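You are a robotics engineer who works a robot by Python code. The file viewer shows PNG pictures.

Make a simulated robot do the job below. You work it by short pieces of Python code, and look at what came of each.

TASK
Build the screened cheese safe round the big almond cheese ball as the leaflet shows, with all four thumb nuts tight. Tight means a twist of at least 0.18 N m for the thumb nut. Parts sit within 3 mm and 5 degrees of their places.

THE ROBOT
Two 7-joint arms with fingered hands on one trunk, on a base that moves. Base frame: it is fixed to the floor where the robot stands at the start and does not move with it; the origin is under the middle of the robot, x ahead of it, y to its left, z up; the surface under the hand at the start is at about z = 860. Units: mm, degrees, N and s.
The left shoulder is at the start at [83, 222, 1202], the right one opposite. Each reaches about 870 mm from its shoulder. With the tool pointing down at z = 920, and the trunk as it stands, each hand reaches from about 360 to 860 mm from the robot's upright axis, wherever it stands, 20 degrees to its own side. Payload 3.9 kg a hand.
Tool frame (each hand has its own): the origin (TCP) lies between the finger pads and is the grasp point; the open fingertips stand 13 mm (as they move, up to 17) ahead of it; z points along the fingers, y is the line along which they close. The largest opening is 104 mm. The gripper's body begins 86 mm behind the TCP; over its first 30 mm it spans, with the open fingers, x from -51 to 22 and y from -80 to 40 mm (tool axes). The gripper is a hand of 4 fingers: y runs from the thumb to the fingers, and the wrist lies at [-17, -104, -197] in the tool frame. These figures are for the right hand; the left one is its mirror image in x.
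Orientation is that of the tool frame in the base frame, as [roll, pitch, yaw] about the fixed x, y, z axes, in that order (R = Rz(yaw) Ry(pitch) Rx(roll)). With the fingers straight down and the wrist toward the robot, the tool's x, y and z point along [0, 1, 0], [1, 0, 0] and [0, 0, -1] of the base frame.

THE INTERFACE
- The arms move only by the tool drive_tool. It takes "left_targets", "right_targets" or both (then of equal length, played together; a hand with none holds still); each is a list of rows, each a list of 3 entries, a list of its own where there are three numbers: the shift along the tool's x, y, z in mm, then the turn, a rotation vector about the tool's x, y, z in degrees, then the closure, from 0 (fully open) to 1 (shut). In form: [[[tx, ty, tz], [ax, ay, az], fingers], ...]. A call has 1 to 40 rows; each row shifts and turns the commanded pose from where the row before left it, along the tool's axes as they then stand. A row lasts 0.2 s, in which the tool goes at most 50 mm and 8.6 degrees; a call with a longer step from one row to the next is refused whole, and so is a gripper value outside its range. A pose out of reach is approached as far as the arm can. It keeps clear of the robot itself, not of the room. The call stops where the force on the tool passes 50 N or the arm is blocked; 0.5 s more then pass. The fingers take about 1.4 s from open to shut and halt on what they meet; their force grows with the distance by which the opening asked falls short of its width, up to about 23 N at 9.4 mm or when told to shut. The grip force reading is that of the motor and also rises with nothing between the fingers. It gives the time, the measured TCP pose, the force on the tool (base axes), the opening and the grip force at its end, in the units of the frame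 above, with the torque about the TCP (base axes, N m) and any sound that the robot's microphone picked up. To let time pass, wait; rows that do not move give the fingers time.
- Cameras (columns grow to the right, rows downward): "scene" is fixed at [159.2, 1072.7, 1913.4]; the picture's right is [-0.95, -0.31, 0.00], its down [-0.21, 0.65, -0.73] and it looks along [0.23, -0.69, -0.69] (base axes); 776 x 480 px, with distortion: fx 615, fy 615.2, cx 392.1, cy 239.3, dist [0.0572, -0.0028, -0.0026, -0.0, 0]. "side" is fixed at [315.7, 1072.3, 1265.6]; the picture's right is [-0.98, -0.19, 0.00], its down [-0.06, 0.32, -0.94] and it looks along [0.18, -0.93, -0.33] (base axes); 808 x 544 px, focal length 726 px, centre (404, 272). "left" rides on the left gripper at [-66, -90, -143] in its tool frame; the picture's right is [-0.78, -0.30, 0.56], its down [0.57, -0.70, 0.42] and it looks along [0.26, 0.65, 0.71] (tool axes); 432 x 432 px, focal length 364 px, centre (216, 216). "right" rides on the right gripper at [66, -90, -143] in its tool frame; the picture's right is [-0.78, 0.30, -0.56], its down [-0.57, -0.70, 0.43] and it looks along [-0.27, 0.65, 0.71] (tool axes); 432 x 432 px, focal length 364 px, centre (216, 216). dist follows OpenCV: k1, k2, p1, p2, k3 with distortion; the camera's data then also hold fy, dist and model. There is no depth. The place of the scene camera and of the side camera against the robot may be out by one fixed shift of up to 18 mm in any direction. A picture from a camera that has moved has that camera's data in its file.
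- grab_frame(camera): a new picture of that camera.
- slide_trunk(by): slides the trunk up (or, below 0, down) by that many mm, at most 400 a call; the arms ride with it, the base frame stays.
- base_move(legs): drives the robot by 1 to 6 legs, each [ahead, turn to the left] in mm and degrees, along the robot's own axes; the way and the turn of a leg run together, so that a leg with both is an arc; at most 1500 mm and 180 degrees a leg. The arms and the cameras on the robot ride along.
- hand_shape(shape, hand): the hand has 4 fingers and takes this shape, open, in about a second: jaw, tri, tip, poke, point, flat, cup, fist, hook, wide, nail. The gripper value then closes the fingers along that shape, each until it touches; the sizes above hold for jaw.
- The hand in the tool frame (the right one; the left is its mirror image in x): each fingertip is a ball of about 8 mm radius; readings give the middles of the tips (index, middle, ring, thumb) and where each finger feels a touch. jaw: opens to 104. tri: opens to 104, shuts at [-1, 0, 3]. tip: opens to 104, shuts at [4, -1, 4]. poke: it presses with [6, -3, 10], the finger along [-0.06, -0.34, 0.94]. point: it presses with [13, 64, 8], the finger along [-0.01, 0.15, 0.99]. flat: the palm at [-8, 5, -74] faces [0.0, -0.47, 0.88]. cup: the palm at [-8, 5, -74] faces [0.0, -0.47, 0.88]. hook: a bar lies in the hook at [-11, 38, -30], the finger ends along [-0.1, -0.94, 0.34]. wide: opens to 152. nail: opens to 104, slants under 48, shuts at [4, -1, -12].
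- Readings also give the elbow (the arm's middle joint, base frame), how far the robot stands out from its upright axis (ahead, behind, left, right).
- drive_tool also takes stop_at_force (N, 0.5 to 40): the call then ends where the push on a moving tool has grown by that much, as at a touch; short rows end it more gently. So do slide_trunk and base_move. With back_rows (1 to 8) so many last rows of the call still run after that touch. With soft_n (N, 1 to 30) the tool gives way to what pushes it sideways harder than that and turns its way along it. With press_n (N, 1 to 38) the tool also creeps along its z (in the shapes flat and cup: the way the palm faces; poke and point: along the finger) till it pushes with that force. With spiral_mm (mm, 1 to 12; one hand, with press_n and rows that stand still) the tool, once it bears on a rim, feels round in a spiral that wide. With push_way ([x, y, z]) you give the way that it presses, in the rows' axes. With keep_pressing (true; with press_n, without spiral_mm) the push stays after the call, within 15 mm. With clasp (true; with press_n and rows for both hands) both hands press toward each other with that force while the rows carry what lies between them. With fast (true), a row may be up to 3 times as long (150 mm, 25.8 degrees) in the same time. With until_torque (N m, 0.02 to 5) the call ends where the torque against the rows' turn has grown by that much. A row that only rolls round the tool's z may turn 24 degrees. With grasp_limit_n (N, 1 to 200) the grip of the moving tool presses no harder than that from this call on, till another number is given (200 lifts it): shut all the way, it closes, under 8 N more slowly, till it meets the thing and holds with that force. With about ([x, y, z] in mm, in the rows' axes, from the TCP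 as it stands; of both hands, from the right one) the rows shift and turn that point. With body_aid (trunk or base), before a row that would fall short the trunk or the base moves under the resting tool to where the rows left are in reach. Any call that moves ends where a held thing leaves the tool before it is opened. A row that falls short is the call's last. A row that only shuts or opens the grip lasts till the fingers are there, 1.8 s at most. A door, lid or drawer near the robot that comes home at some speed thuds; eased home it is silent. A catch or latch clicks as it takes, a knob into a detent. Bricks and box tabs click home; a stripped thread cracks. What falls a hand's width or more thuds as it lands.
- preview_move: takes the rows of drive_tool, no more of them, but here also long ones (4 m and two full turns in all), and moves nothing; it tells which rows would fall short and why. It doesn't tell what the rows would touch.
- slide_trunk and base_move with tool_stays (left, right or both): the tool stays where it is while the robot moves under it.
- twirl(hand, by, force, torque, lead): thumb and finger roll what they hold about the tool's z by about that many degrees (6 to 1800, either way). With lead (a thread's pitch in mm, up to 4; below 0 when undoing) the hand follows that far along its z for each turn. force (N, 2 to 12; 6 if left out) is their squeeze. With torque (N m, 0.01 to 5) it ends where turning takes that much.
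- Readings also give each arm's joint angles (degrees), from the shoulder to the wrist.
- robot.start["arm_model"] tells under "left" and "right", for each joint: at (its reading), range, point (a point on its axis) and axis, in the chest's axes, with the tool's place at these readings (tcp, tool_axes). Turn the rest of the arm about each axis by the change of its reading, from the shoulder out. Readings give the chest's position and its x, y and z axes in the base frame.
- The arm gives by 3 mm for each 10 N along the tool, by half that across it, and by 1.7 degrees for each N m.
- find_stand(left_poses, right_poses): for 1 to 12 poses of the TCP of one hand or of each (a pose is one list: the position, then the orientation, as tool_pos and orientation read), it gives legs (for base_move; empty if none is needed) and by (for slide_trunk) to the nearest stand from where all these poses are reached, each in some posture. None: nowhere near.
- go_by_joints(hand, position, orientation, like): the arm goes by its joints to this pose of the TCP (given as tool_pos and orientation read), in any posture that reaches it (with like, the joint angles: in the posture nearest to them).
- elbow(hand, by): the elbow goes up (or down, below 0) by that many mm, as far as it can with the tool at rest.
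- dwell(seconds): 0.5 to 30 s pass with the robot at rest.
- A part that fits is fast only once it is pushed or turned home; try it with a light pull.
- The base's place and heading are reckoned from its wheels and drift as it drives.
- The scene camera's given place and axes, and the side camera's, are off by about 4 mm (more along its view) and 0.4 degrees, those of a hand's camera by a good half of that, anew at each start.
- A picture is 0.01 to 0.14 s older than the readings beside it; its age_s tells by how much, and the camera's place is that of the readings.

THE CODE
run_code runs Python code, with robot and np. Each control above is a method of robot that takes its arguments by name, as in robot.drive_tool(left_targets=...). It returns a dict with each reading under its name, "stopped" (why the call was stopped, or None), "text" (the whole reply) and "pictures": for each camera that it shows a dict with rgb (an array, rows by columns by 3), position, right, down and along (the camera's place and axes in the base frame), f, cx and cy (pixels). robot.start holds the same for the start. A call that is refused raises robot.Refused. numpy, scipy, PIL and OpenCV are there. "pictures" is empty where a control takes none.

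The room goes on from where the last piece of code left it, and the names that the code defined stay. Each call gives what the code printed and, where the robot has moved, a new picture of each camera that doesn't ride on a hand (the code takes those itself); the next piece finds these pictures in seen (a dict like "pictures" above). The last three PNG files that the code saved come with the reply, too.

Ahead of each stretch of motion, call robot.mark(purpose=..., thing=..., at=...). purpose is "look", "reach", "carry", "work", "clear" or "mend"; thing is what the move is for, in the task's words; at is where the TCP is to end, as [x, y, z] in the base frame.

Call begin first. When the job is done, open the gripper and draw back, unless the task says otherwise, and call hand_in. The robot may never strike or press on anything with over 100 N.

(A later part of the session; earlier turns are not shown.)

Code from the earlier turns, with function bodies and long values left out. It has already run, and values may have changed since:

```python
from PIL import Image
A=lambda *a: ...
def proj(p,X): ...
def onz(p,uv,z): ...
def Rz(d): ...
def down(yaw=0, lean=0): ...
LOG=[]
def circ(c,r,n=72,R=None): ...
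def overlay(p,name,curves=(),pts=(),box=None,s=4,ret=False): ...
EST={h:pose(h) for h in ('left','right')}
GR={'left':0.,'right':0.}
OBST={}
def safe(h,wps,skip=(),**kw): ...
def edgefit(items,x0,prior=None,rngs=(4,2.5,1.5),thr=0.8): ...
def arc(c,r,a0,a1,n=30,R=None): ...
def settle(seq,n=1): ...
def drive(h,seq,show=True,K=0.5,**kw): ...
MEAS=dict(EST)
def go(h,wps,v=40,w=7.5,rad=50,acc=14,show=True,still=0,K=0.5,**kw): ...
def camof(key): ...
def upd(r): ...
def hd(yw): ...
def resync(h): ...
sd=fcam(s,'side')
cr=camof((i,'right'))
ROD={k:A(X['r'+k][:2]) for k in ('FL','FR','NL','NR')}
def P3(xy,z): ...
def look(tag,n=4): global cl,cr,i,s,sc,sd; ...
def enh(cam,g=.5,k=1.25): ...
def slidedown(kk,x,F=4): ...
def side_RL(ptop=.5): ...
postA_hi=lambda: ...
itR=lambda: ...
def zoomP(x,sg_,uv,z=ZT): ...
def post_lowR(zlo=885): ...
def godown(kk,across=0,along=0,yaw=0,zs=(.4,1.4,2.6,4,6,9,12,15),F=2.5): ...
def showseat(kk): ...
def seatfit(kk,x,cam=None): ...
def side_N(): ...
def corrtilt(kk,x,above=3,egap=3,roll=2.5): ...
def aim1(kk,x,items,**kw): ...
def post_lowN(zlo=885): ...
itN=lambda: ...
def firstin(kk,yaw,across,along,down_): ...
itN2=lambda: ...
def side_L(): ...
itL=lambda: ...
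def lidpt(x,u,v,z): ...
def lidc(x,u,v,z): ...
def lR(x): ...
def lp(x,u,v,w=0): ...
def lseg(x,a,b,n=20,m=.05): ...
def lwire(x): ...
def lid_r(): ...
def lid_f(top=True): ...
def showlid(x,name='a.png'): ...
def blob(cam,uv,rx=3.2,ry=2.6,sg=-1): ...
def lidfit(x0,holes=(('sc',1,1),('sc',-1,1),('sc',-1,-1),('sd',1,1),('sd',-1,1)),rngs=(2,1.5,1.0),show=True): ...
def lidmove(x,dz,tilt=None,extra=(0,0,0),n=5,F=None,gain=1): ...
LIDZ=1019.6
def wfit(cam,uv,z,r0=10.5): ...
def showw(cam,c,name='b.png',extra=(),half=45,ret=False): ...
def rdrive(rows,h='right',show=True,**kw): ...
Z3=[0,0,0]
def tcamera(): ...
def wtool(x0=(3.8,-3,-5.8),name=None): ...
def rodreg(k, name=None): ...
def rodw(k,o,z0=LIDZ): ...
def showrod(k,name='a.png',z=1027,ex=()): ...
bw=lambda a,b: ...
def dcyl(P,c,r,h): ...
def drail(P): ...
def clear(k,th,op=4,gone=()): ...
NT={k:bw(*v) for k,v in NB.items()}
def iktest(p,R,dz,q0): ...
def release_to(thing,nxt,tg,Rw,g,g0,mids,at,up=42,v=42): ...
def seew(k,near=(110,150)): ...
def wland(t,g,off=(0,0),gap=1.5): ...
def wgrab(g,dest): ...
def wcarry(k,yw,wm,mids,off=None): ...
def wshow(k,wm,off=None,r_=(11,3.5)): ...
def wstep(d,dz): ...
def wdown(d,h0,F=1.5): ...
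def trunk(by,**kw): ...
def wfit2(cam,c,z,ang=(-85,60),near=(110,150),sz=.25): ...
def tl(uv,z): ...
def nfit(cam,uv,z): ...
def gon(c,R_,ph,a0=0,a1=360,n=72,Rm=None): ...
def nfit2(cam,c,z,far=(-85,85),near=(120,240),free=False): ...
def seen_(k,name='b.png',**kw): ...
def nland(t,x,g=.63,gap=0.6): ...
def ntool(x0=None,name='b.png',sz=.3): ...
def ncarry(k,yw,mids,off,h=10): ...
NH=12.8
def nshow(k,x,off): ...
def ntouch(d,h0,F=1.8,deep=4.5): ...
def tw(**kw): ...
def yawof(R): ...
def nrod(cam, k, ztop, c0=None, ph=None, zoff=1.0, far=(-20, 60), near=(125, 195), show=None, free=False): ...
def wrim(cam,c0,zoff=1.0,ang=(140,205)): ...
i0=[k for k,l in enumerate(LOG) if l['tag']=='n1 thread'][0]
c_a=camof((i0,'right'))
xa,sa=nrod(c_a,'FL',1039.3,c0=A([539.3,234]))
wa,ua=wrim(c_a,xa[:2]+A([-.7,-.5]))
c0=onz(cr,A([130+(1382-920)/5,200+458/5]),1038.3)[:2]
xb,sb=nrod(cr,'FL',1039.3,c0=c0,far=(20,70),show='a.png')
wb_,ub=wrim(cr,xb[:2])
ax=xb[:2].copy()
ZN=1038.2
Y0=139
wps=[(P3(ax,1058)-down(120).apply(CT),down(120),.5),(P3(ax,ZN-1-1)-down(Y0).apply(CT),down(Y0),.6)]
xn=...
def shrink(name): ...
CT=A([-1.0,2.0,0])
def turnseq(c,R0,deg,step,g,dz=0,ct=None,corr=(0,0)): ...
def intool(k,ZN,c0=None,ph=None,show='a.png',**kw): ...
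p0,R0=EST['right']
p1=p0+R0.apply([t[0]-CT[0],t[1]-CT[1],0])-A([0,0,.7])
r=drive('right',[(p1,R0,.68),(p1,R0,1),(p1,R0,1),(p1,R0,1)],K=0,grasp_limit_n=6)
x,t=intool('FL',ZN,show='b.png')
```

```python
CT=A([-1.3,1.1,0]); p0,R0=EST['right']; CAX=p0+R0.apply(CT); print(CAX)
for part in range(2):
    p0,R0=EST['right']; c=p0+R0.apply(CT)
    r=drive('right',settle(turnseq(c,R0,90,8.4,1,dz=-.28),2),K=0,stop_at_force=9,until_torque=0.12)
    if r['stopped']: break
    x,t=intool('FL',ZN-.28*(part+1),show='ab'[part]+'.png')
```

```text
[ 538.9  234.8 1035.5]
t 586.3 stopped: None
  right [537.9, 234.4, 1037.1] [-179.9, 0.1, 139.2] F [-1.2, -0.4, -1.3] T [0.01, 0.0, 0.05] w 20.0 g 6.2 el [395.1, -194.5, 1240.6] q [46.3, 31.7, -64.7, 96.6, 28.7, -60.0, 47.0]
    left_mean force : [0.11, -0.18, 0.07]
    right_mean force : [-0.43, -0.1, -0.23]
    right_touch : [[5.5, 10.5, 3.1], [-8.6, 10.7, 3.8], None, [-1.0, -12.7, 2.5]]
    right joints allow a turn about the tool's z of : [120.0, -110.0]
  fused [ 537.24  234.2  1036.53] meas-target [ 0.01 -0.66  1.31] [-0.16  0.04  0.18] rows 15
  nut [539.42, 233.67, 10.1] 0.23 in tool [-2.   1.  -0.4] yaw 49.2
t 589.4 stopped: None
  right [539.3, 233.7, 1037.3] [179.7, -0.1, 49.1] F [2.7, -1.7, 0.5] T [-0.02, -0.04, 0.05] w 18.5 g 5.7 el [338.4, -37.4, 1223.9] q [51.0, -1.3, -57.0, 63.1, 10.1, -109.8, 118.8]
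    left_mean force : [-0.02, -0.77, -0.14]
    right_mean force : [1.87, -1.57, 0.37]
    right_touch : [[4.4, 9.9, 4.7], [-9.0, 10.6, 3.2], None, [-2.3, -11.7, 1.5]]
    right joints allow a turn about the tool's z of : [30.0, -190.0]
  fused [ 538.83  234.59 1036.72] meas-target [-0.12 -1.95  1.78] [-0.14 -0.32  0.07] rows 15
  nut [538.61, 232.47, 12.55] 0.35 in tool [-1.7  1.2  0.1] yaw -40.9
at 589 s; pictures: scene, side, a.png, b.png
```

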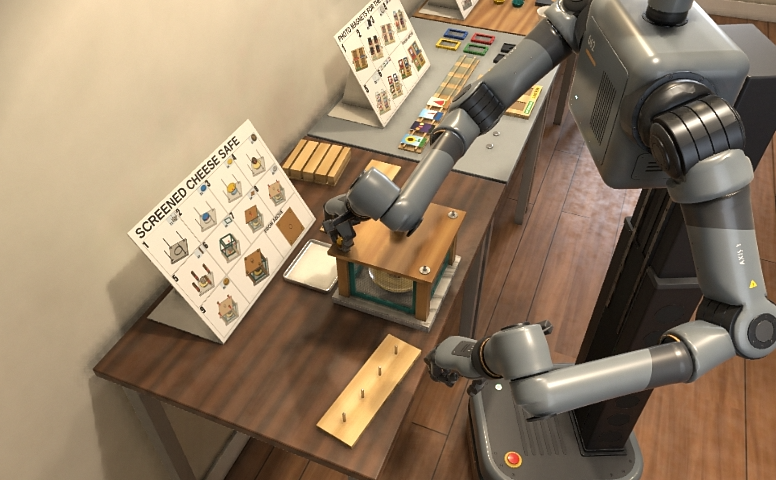

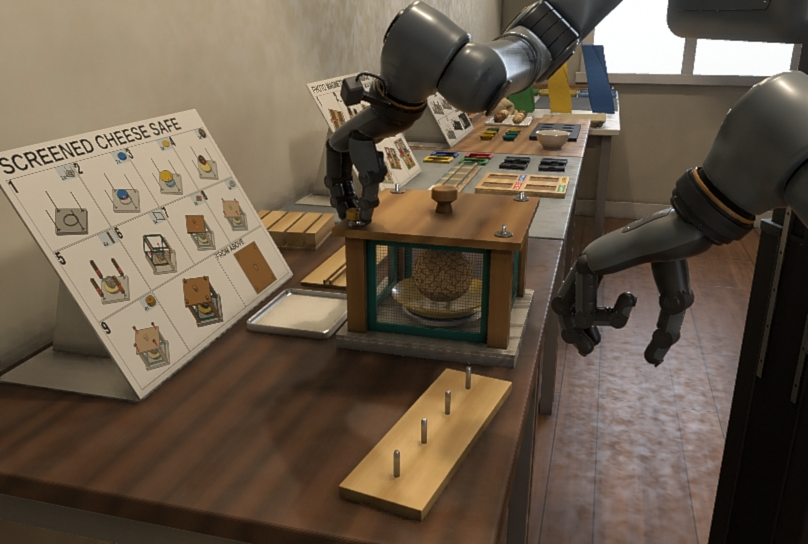

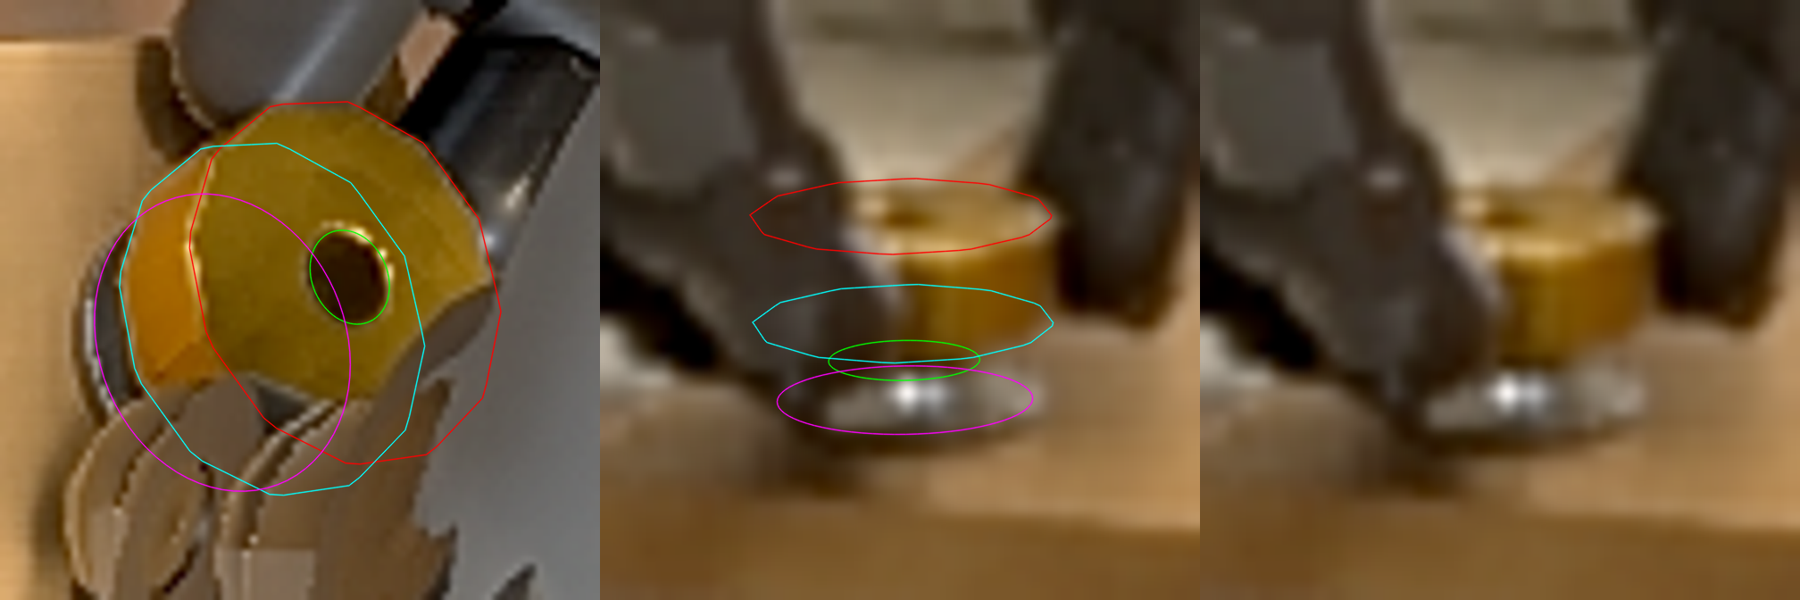

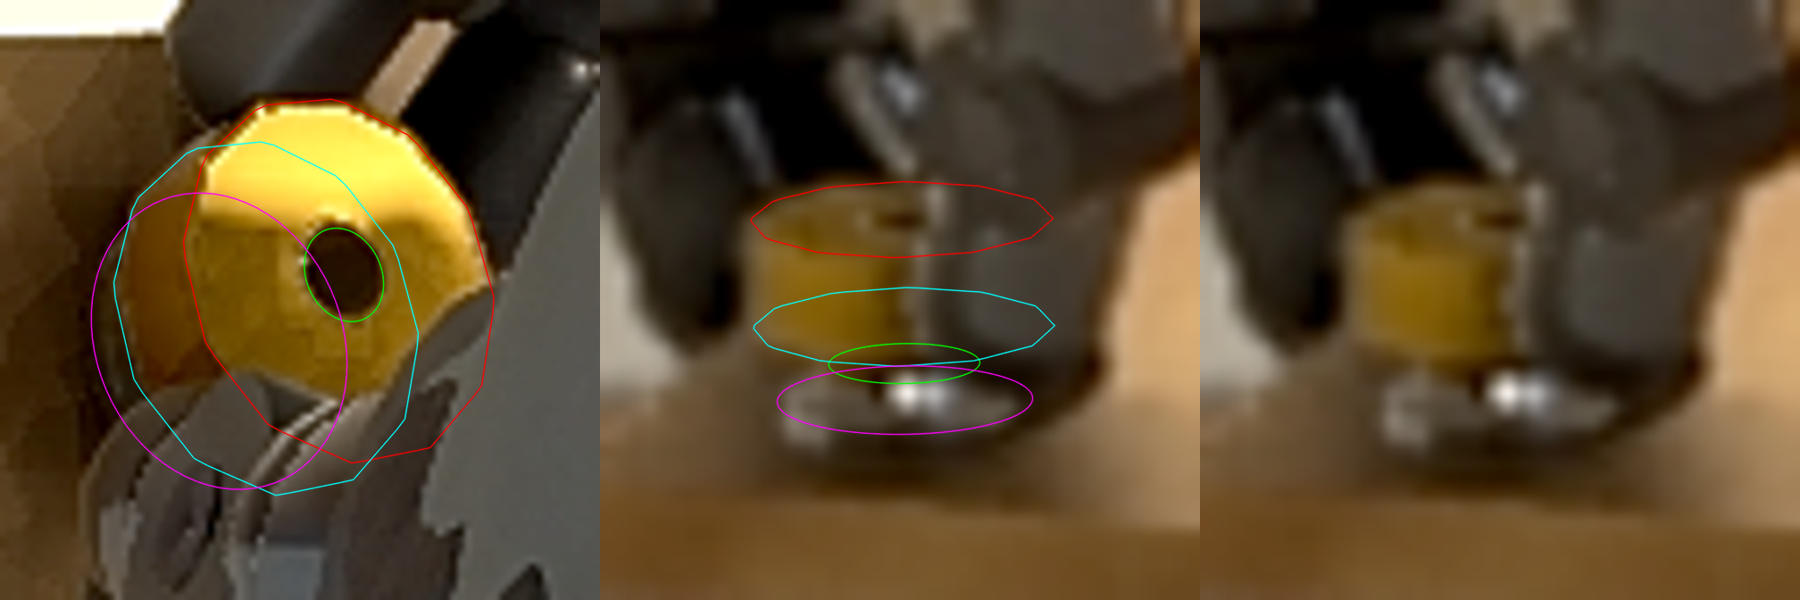

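```python
def windback(deg,dz=0,corr=(0,0),g=8):
    p0,R0=EST['right']; c=p0+R0.apply(CT)
    seq=[(p0,R0,.66)]+turnseq(c,R0,-deg,17,.57,dz=dz,corr=corr); seq[-2]=seq[-2][:2]+(.62,); seq[-1]=seq[-1][:2]+(.67,)
    seq+=[seq[-1][:2]+(.7,),seq[-1][:2]+(1,)]
    return drive('right',seq,K=0,fast=True,grasp_limit_n=g,show=False)
def stroke(deg,dz=-.5,step=8.4,T=.11,corr=(0,0),**kw):
    p0,R0=EST['right']; c=p0+R0.apply(CT); y0=yawof(R0)
    r=drive('right',turnseq(c,R0,deg,step,1,dz=dz,corr=corr),K=0,stop_at_force=9,until_torque=T,show=False,**kw)
    return r
def brief(r,tag=''):
    print(tag,'t',r['t'],'stop',r['stopped'],'yaw',round(yawof(MEAS['right'][1]),1),'z',MEAS['right'][0][2].round(1),'F',r['right_force'],'T',r['right_torque'],'w',r['right_gripper_width'],'g',r['right_gripper_force'],r.get('right_touch'),{k:v for k,v in r.items() if 'sound' in k or 'heard' in k})
ZN-=.55
for n in range(3):
    r=windback(180); brief(r,'grip')
    if r['stopped'] or not 15<r['right_gripper_width']<23 or np.linalg.norm(r['right_force'])>5: break
    r=stroke(180,step=12.5,fast=True); brief(r,'turn'); ZN-=.5
    if r['stopped']: break
x,t=intool('FL',ZN,show='a.png')
```

```text
grip t 595.1 stop None yaw 139.0 z 1036.8 F [0.7, -0.4, 0.8] T [0.01, -0.02, -0.02] w 19.7 g 7.9 [[4.5, 12.3, 4.1], [-8.6, 12.1, 3.4], None, [-0.4, -11.1, 3.0]] {}
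turn t 598.9 stop None yaw -40.7 z 1036.6 F [-2.6, -0.9, -0.1] T [-0.02, -0.01, 0.03] w 18.5 g 8.1 [[4.4, 12.0, 3.4], [-7.1, 13.0, 3.8], None, [-1.3, -10.9, 3.0]] {}
grip t 604.2 stop None yaw 139.1 z 1037.1 F [-3.2, 1.8, -0.3] T [0.01, 0.02, 0.01] w 19.4 g 6.5 [[5.3, 13.4, 4.0], [-5.5, 13.0, 3.4], None, [-0.2, -9.5, 3.5]] {}
turn t 608.0 stop None yaw -40.6 z 1036.3 F [-0.4, -0.4, -0.1] T [-0.01, -0.02, 0.0] w 19.4 g 5.9 [[3.9, 12.9, 4.0], [-7.0, 11.4, 4.4], None, [-0.7, -11.1, 2.6]] {}
grip t 613.7 stop None yaw 139.1 z 1037.0 F [-1.4, 1.0, -0.2] T [0.0, 0.05, 0.02] w 20.5 g 8.1 [[3.5, 13.4, 2.6], [-6.6, 11.9, 3.9], None, [-0.2, -11.7, 2.4]] {}
turn t 617.4 stop None yaw -41.0 z 1036.1 F [0.0, -2.1, 0.2] T [-0.01, -0.01, 0.01] w 20.5 g 7.8 [[5.5, 12.2, 3.1], [-6.9, 11.7, 2.7], None, [-0.2, -12.3, 2.2]] {}
  nut [540.11, 233.43, 28.27] 0.42 in tool [-1.   0.7  0.9] yaw -41.0
at 617 s; pictures: scene, side, a.png
```

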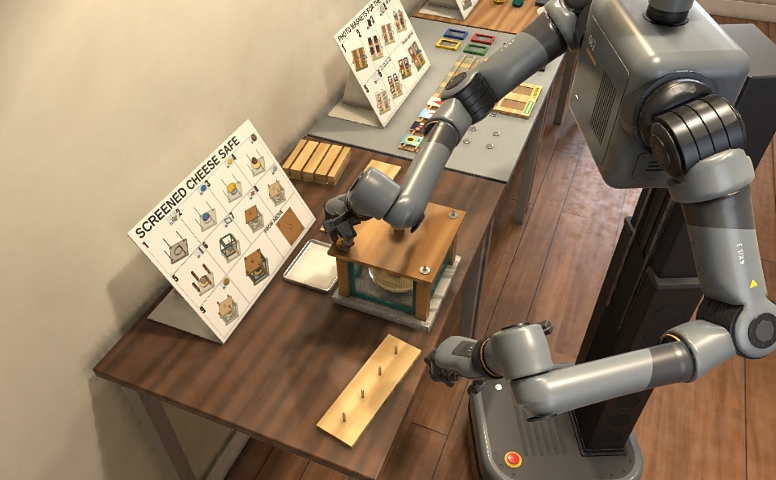

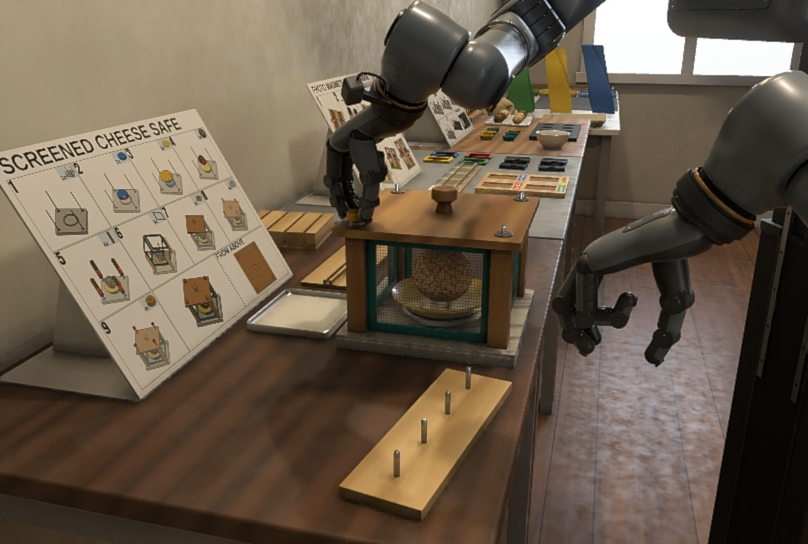

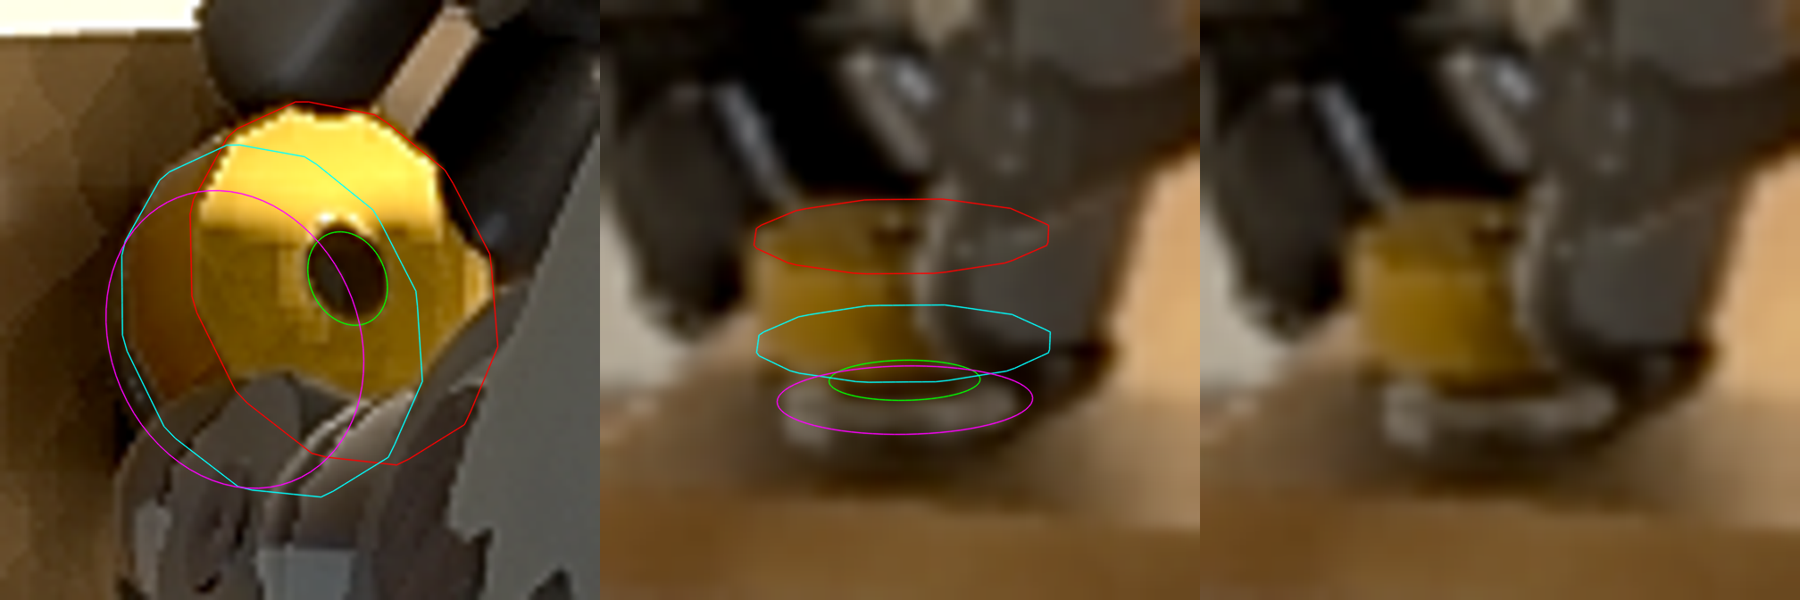

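```python
for n in range(5):
    zr=MEAS['right'][0][2]; dz=min(0,max(ZN-1-.3,1033.9)-zr)
    r=windback(180,dz=dz); brief(r,'grip')
    if r['stopped'] or not 15<r['right_gripper_width']<23 or np.linalg.norm(r['right_force'])>5.5: break
    r=stroke(180,dz=-.5 if MEAS['right'][0][2]>1034.6 else 0); brief(r,'turn'); ZN-=.5*(139-yawof(MEAS['right'][1]))/180
    if r['stopped']: break
x,t=intool('FL',ZN,show='a.png'); print(ZN)
```

```text
grip t 623.1 stop None yaw 139.0 z 1034.6 F [-0.4, 0.5, 0.1] T [0.03, -0.03, -0.02] w 18.3 g 6.1 [[5.5, 13.3, 4.2], [-7.0, 11.9, 3.6], None, [0.3, -10.8, 2.9]] {}
turn t 628.2 stop None yaw -41.0 z 1035.1 F [-4.6, -2.9, -0.1] T [0.03, 0.03, -0.04] w 17.7 g 7.0 [[7.0, 10.7, 4.1], [-7.6, 10.1, 3.0], None, [1.0, -12.2, 2.8]] {}
grip t 634.2 stop None yaw 139.2 z 1032.2 F [-0.7, 1.2, -0.1] T [0.0, -0.01, -0.02] w 18.8 g 5.5 [[6.6, 12.1, 4.2], [-8.3, 11.8, 4.2], None, [1.2, -9.6, 2.6]] {}
turn t 639.5 stop None yaw -41.1 z 1034.1 F [-4.7, -2.2, 1.1] T [-0.01, 0.03, 0.06] w 17.9 g 7.9 [[7.6, 10.8, 4.3], [-7.6, 8.3, 3.0], None, [0.9, -13.1, 3.3]] {}
grip t 645.5 stop None yaw 139.1 z 1034.5 F [-2.1, 0.8, 0.6] T [0.0, -0.02, -0.02] w 21.1 g 5.9 [[6.7, 13.2, 4.2], [-8.3, 11.4, 3.8], None, [1.7, -10.8, 2.6]] {}
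turn t 651.0 stop stopped in row 22 (right hand): the force on the tool changed by as much as was asked; the commanded pose now lies on the row's line, as far along as the tool got yaw -24.5 z 1034.4 F [-3.2, 0.2, 0.3] T [0.02, -0.04, -0.04] w 19.9 g 7.8 [[5.7, 10.9, 4.1], [-8.9, 10.2, 4.2], None, [0.7, -12.5, 3.1]] {}
  nut [540.32, 232.98, 22.72] 0.38 in tool [-0.4  1.6  0.7] yaw -24.5
1034.6956694146145
at 651 s; pictures: scene, side, a.png
```

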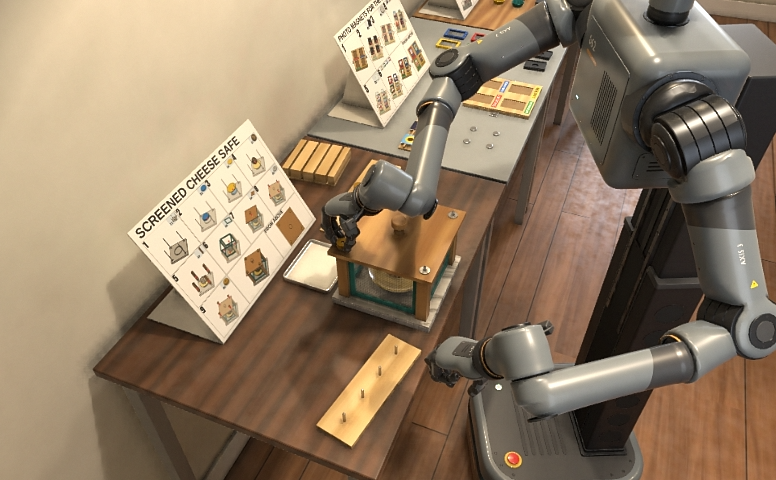

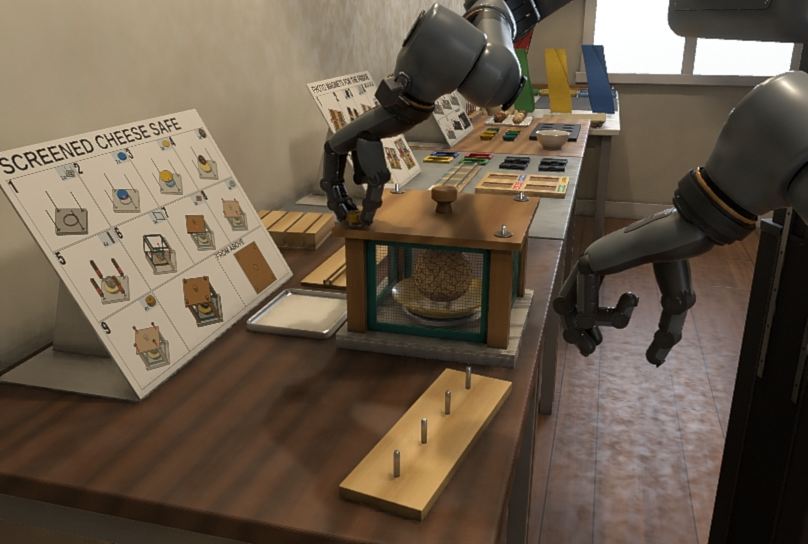

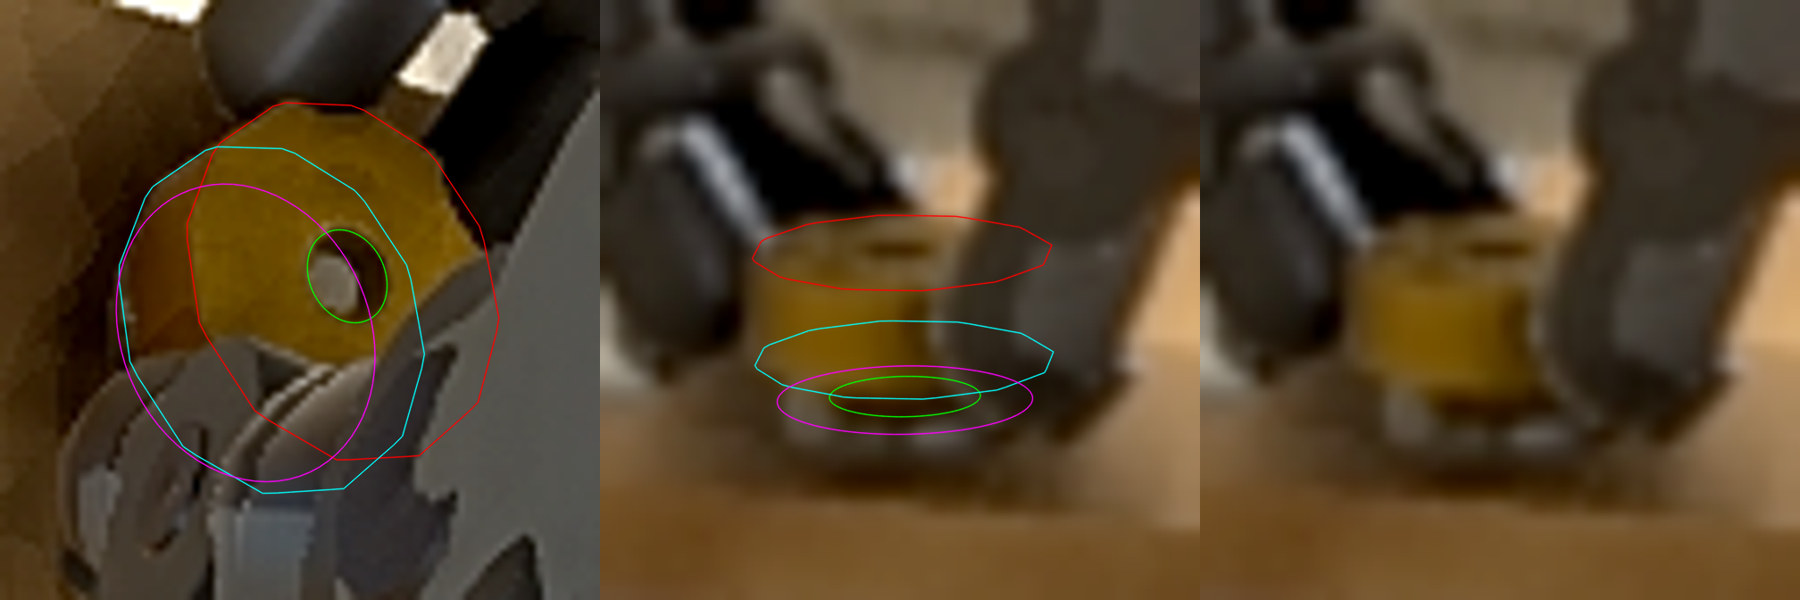

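```python
def fcorr(r,k=3.5): 
    f=A(r['right_force'][:2]); return np.clip(f/k,-1.5,1.5)*(np.linalg.norm(f)>1.2)
def stroke(deg,dz=-.5,step=8.4,T=.11,corr=(0,0),pre=(0,0),**kw):
    p0,R0=EST['right']; c=p0+R0.apply(CT)+np.r_[pre,0]
    return drive('right',turnseq(c,R0,deg,step,1,dz=dz,corr=corr),K=0,stop_at_force=10,until_torque=T,show=False,**kw)
cr_=fcorr(r)
for n in range(3):
    y_=yawof(EST['right'][1])
    r=windback(150 if n else 155,corr=cr_); brief(r,'grip'); y0=yawof(MEAS['right'][1])
    if r['stopped'] or not 15<r['right_gripper_width']<23 or np.linalg.norm(r['right_force'])>6: break
    r=stroke(150,dz=0,pre=fcorr(r)); brief(r,'turn'); ZN-=.5*(y0-yawof(MEAS['right'][1]))/180; cr_=fcorr(r)*.5
    if r['stopped']: break
x,t=intool('FL',ZN,show='a.png'); print(ZN)
```

```text
grip t 657.5 stop None yaw 130.5 z 1034.2 F [-1.3, -1.0, 1.7] T [0.0, 0.08, -0.02] w 17.3 g 7.7 [[3.7, 12.9, 3.4], [-7.3, 12.6, 3.3], None, [0.0, -9.9, 3.0]] {}
turn t 663.0 stop None yaw -19.3 z 1034.3 F [-3.7, -1.3, 1.8] T [0.01, 0.03, 0.1] w 17.4 g 7.9 [[6.1, 11.4, 4.0], [-8.2, 8.6, 3.3], None, [0.8, -13.1, 2.7]] {}
grip t 668.7 stop None yaw 130.4 z 1033.0 F [-1.2, -0.1, 0.1] T [0.0, 0.0, 0.05] w 20.6 g 4.6 [[4.5, 15.4, 3.8], [-7.4, 13.6, 3.4], None, [1.2, -9.3, 3.3]] {}
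turn t 672.8 stop stopped in row 12 (right hand): the torque grew by the amount asked; the commanded pose is now the measured one yaw 42.9 z 1034.4 F [-1.5, 1.4, 0.2] T [0.03, 0.01, 0.13] w 19.4 g 8.0 [[4.1, 13.5, 3.6], [-7.3, 13.6, 3.9], None, [0.4, -10.0, 2.4]] {}
  nut [540.05, 232.14, 7.07] 0.43 in tool [-3.   2.   1.3] yaw 42.9
1034.036686549162
at 673 s; pictures: scene, side, a.png
```

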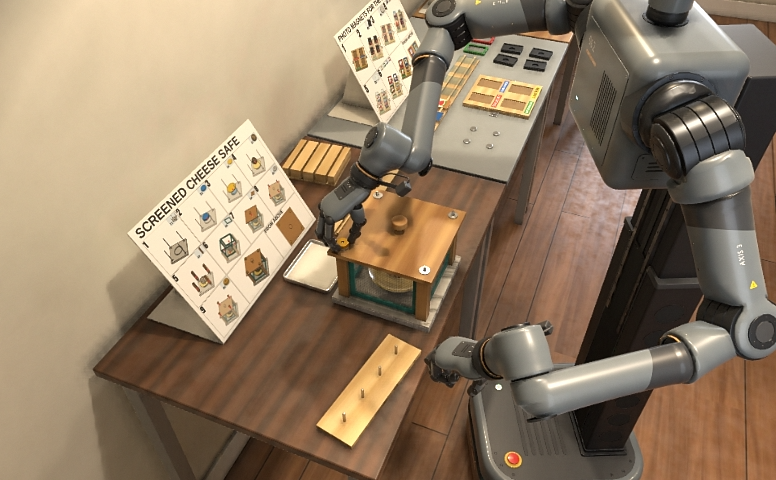

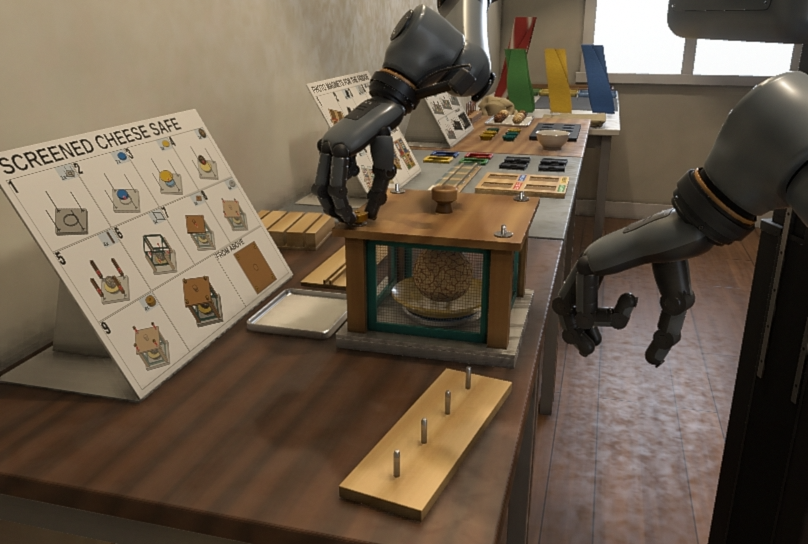

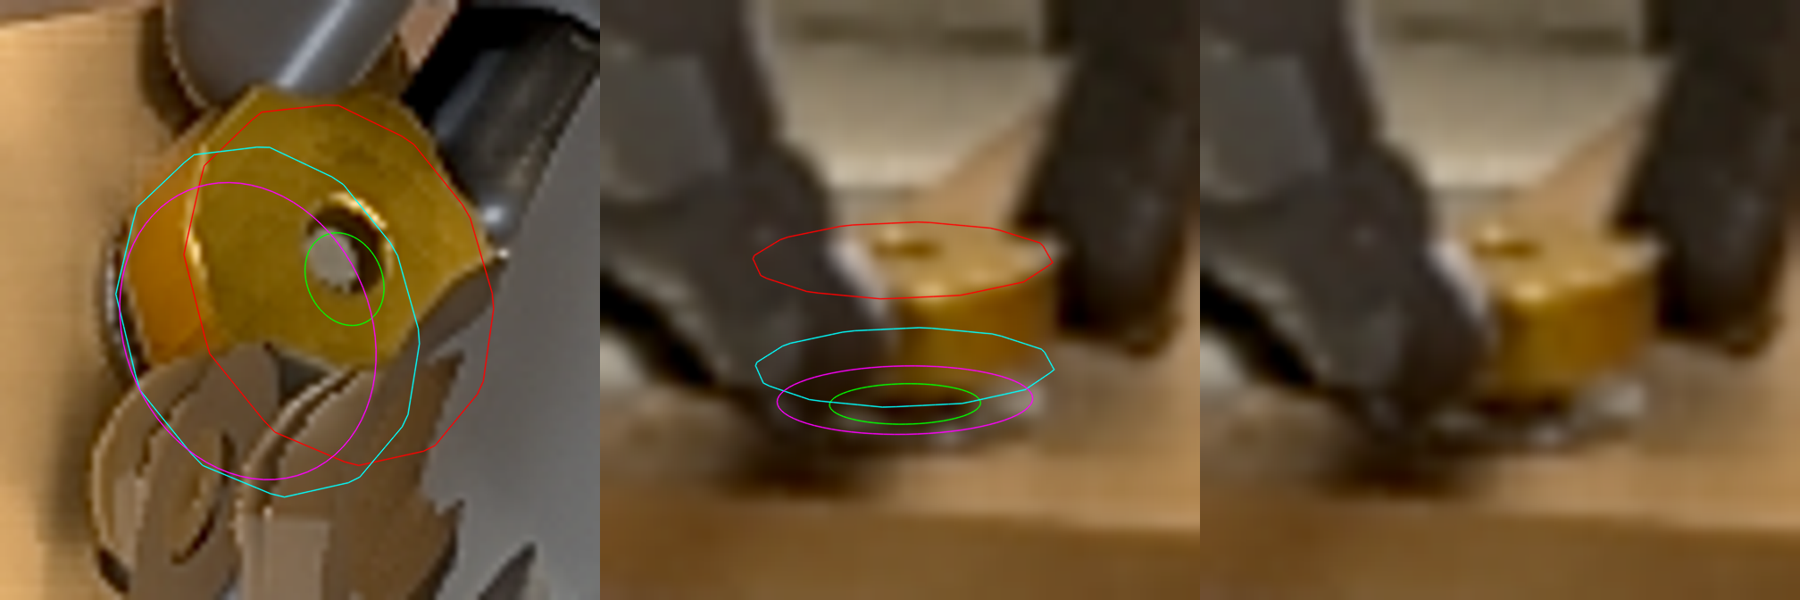

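```python
def tq(n=8):
    v=[]
    for _ in range(n):
        q=robot.grab_frame(camera='right'); 
        if 'right_torque' in q: v.append(q['right_torque'])
    return np.mean(v,0).round(3) if v else None
print('torque in grab_frame:',tq(1))
def nrod2(k,ZN,show='a.png'):
    pm,Rm=MEAS['right']; best=None
    for dx in (-1.5,0,1.5):
        for dy in (-1,1):
            x,s_=nrod(cr,k,ZN,c0=(pm+Rm.apply(CT+A([dx,dy,0])))[:2],far=(-5,30),near=(125,185))
            if best is None or s_<best[1]: best=(x,s_)
    x,s_=best
    if show: nrod(cr,k,ZN,c0=x[:2],ph=x[2],far=(-5,30),near=(125,185),show=show); shrink(show)
    print('  nut',x.round(2).tolist(),round(s_,2),'in tool',Rm.inv().apply(P3(x[:2],ZN-1)-pm).round(2),'yaw',round(yawof(Rm),1)); return x
ZN=1034.9; xa=nrod2('FL',ZN,'a.png')
r=rdrive([[Z3,Z3,1]]*3,grasp_limit_n=20,show=False); brief(r,'squeeze'); T0=r['right_torque'][2]
p0,R0=EST['right']; c=p0+R0.apply(CT)
r=drive('right',turnseq(c,R0,55,4,1),K=0,stop_at_force=12,until_torque=float(np.clip(.26-T0,.08,.26)),show=False); brief(r,'tighten')
look('tight FL',6); xb=nrod2('FL',ZN,'b.png')
```

```text
torque in grab_frame: None
  nut [540.64, 233.8, 36.91] 0.31 in tool [-2.2  3.6  0.5] yaw 42.9
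squeeze t 673.5 stop None yaw 42.9 z 1034.2 F [-2.6, 2.6, 0.4] T [0.02, -0.02, 0.16] w 18.0 g 19.9 [[5.5, 14.3, 4.2], [-8.8, 13.7, 2.5], None, [0.6, -8.9, 1.3]] {}
tighten t 676.2 stop stopped in row 9 (right hand): the torque grew by the amount asked; the commanded pose is now the measured one yaw 14.3 z 1033.9 F [-1.6, 2.6, -0.6] T [-0.05, -0.03, 0.29] w 17.1 g 19.7 [[4.2, 13.6, 3.9], [-7.7, 12.1, 3.1], None, [-0.3, -9.0, 2.0]] {}
  nut [535.77, 234.91, -5.13] 0.39 in tool [ 0.1 -0.8 -0. ] yaw 14.3
at 676 s; pictures: scene, side, a.png, b.png
```

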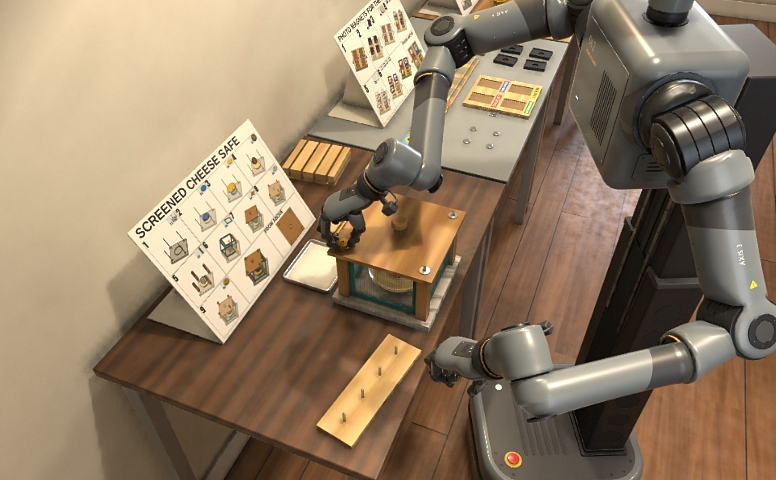

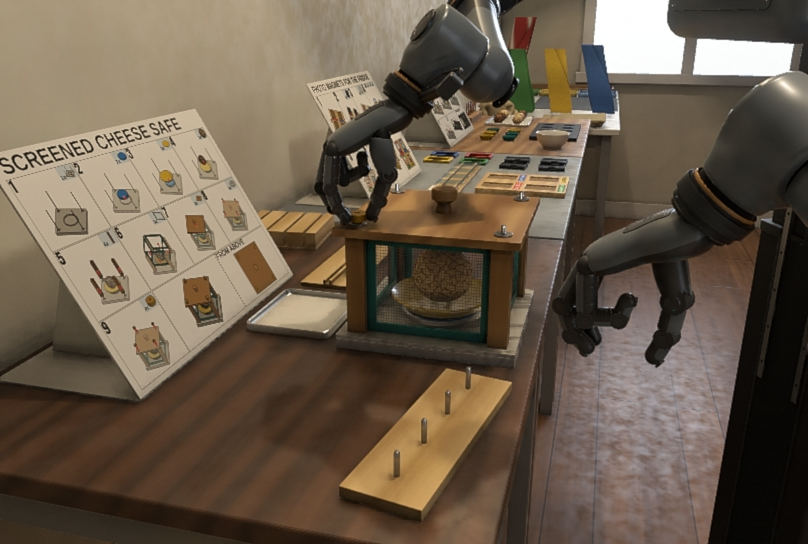

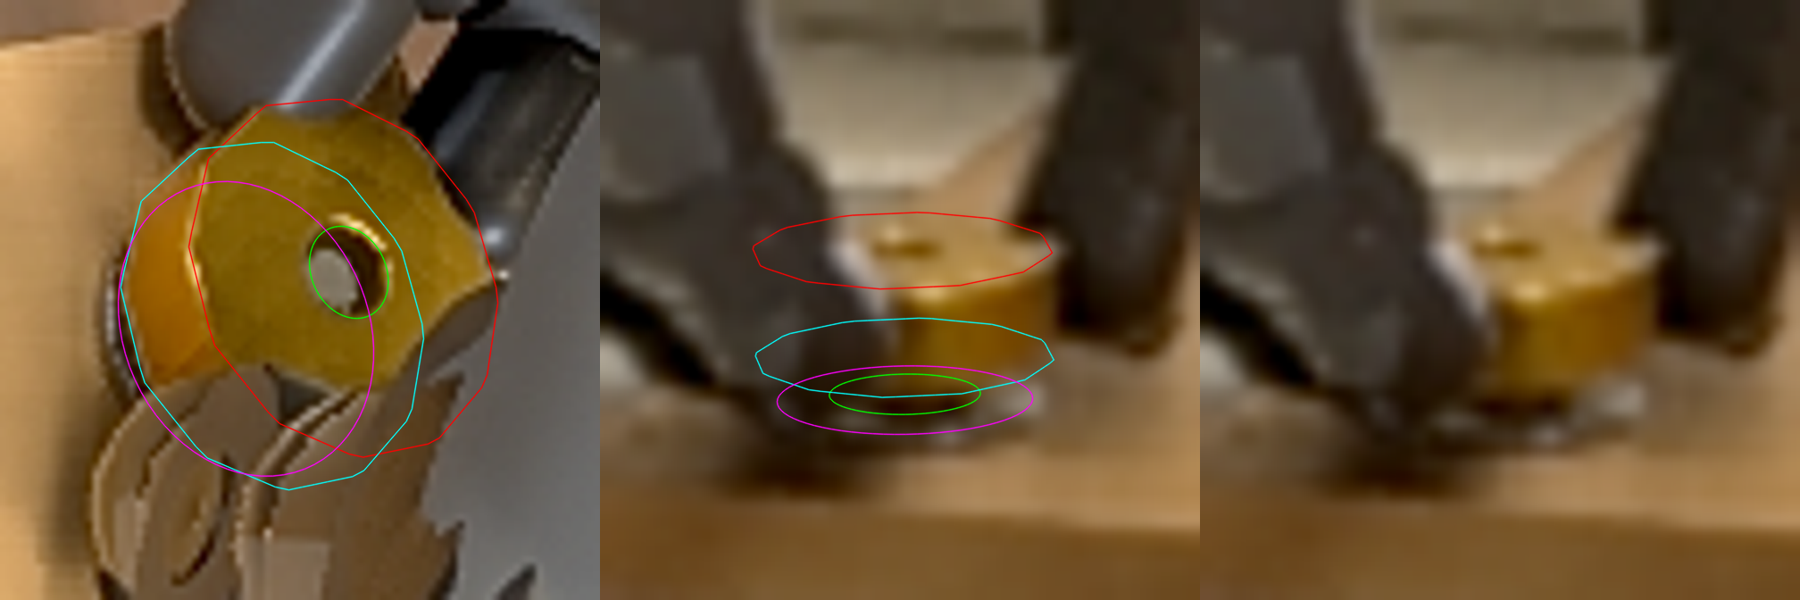

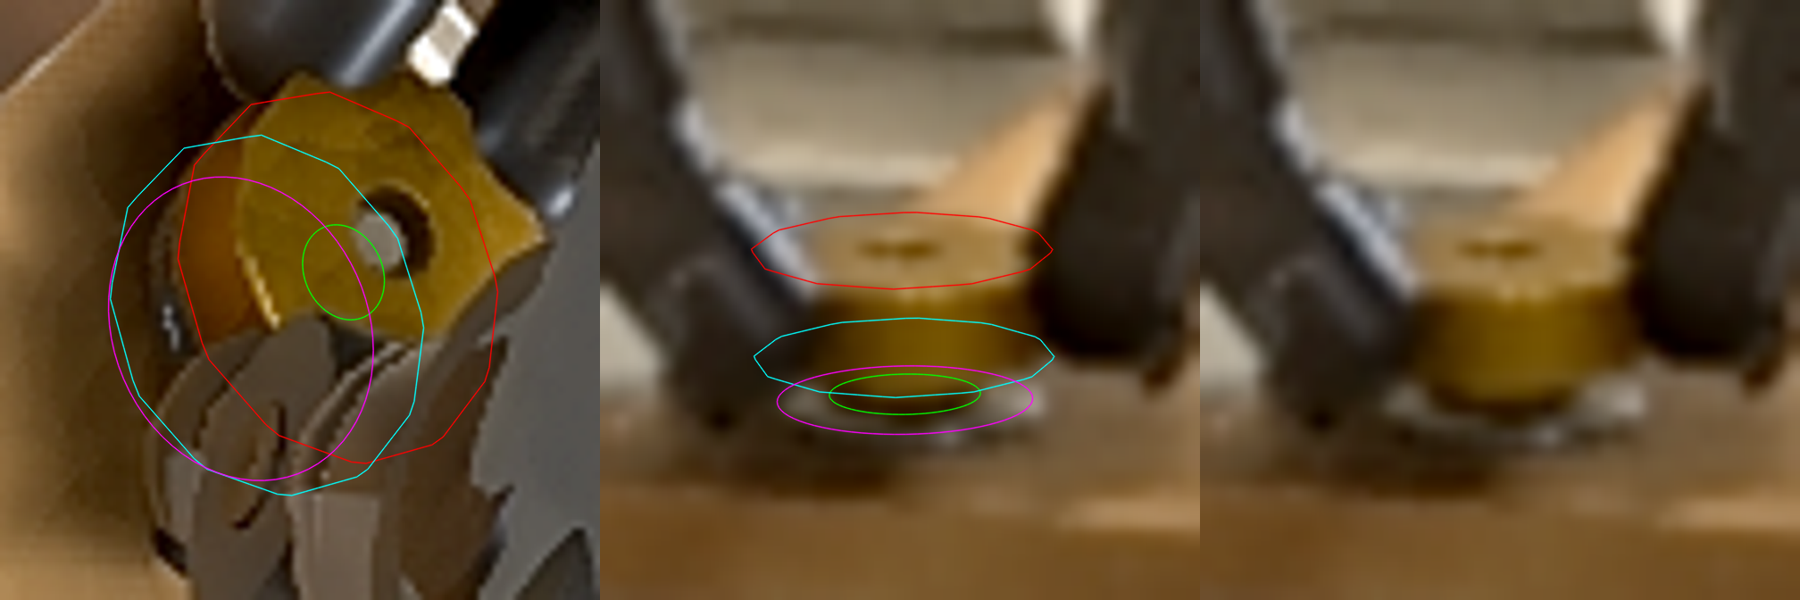

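```python
r=robot.dwell(seconds=0.5); upd(r); print('held torque',r['right_torque'],r['right_mean force'],[k for k in r if 'mean' in k])
TORQ={'FL':(0.29,r['right_torque'][2])}
NH=13.3
def nfit2(cam,c,z,far=(-85,85),near=(120,240),free=False):
    vb=np.degrees(np.arctan2(*(P3(c,z)-cam['position'])[1::-1])); best=None
    its=[(cam,lambda x:gon(P3(x[:2],z),x[3],x[2],vb+far[0],vb+far[1],40)),(cam,lambda x:arc(P3(x[:2],z-.2),x[5],vb+100,vb+260,12)),(cam,lambda x:gon(P3(x[:2],z-x[4]),x[3],x[2],vb+near[0],vb+near[1],24))]
    for ph in (0,7,15,22):
        x,e=edgefit(its,[c[0],c[1],ph,12.9,9.3,3.3],prior=lambda x:A([(x[3]-12.9)/.1,(x[4]-9.3)/.3,(x[5]-3.3)/.3]),rngs=(4,2,1.2))
        if best is None or e<best[1]: best=(x,e)
    return best
if r['right_torque'][2]>0.21:
    OBST['rodFL']=(P3(ROD['FL'],1020),P3(ROD['FL'],1028),13)
    NT[2]=A([646.6,-130.8]); Rn=down(52); tg=P3(NT[2],901)-Rn.apply(CT)
    r=release_to('thumb nut','thumb nut',tg,Rn,.62,.62,[((610,60,1075),35)],P3(NT[2],881),up=40)
    look('hover n2',8); t,xn=seen_(2,far=(-20,85),near=(110,200))
```

```text
held torque [0.03, 0.02, 0.3] [-1.44, 2.6, -0.66] ['left_mean force', 'right_mean force']
check ({'upper': (287, 'lidR'), 'fore': (139, 'knob'), 'hand': (84, 'knob'), 'cam': (132, 'rodFR')}, np.float64(0.1), array([  54.,   70., -105.,   86.,   57.,    1.,   28.])) every row is in reach
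t 681.9 stopped: None
  right [644.5, -132.2, 901.8] [-179.9, 0.0, 141.5] F [0.6, 0.2, -0.6] T [-0.02, -0.01, -0.02] w 40.4 g 0.1 el [389.4, -347.5, 1358.1] q [53.9, 70.6, -104.1, 86.6, 59.7, 0.2, 25.5]
    right joints allow a turn about the tool's z of : [0.0, 0.0]
  fused [ 643.88 -132.81  901.41] meas-target [-1.02 -1.95  0.41] [-0.    0.17 -0.47] rows 18
nut [647.25, -130.47, 6.76, 12.87, 9.15, 3.3] 0.16 in tool [-1.2  4.  20.8]
at 682 s; pictures: scene, side, b.png
```

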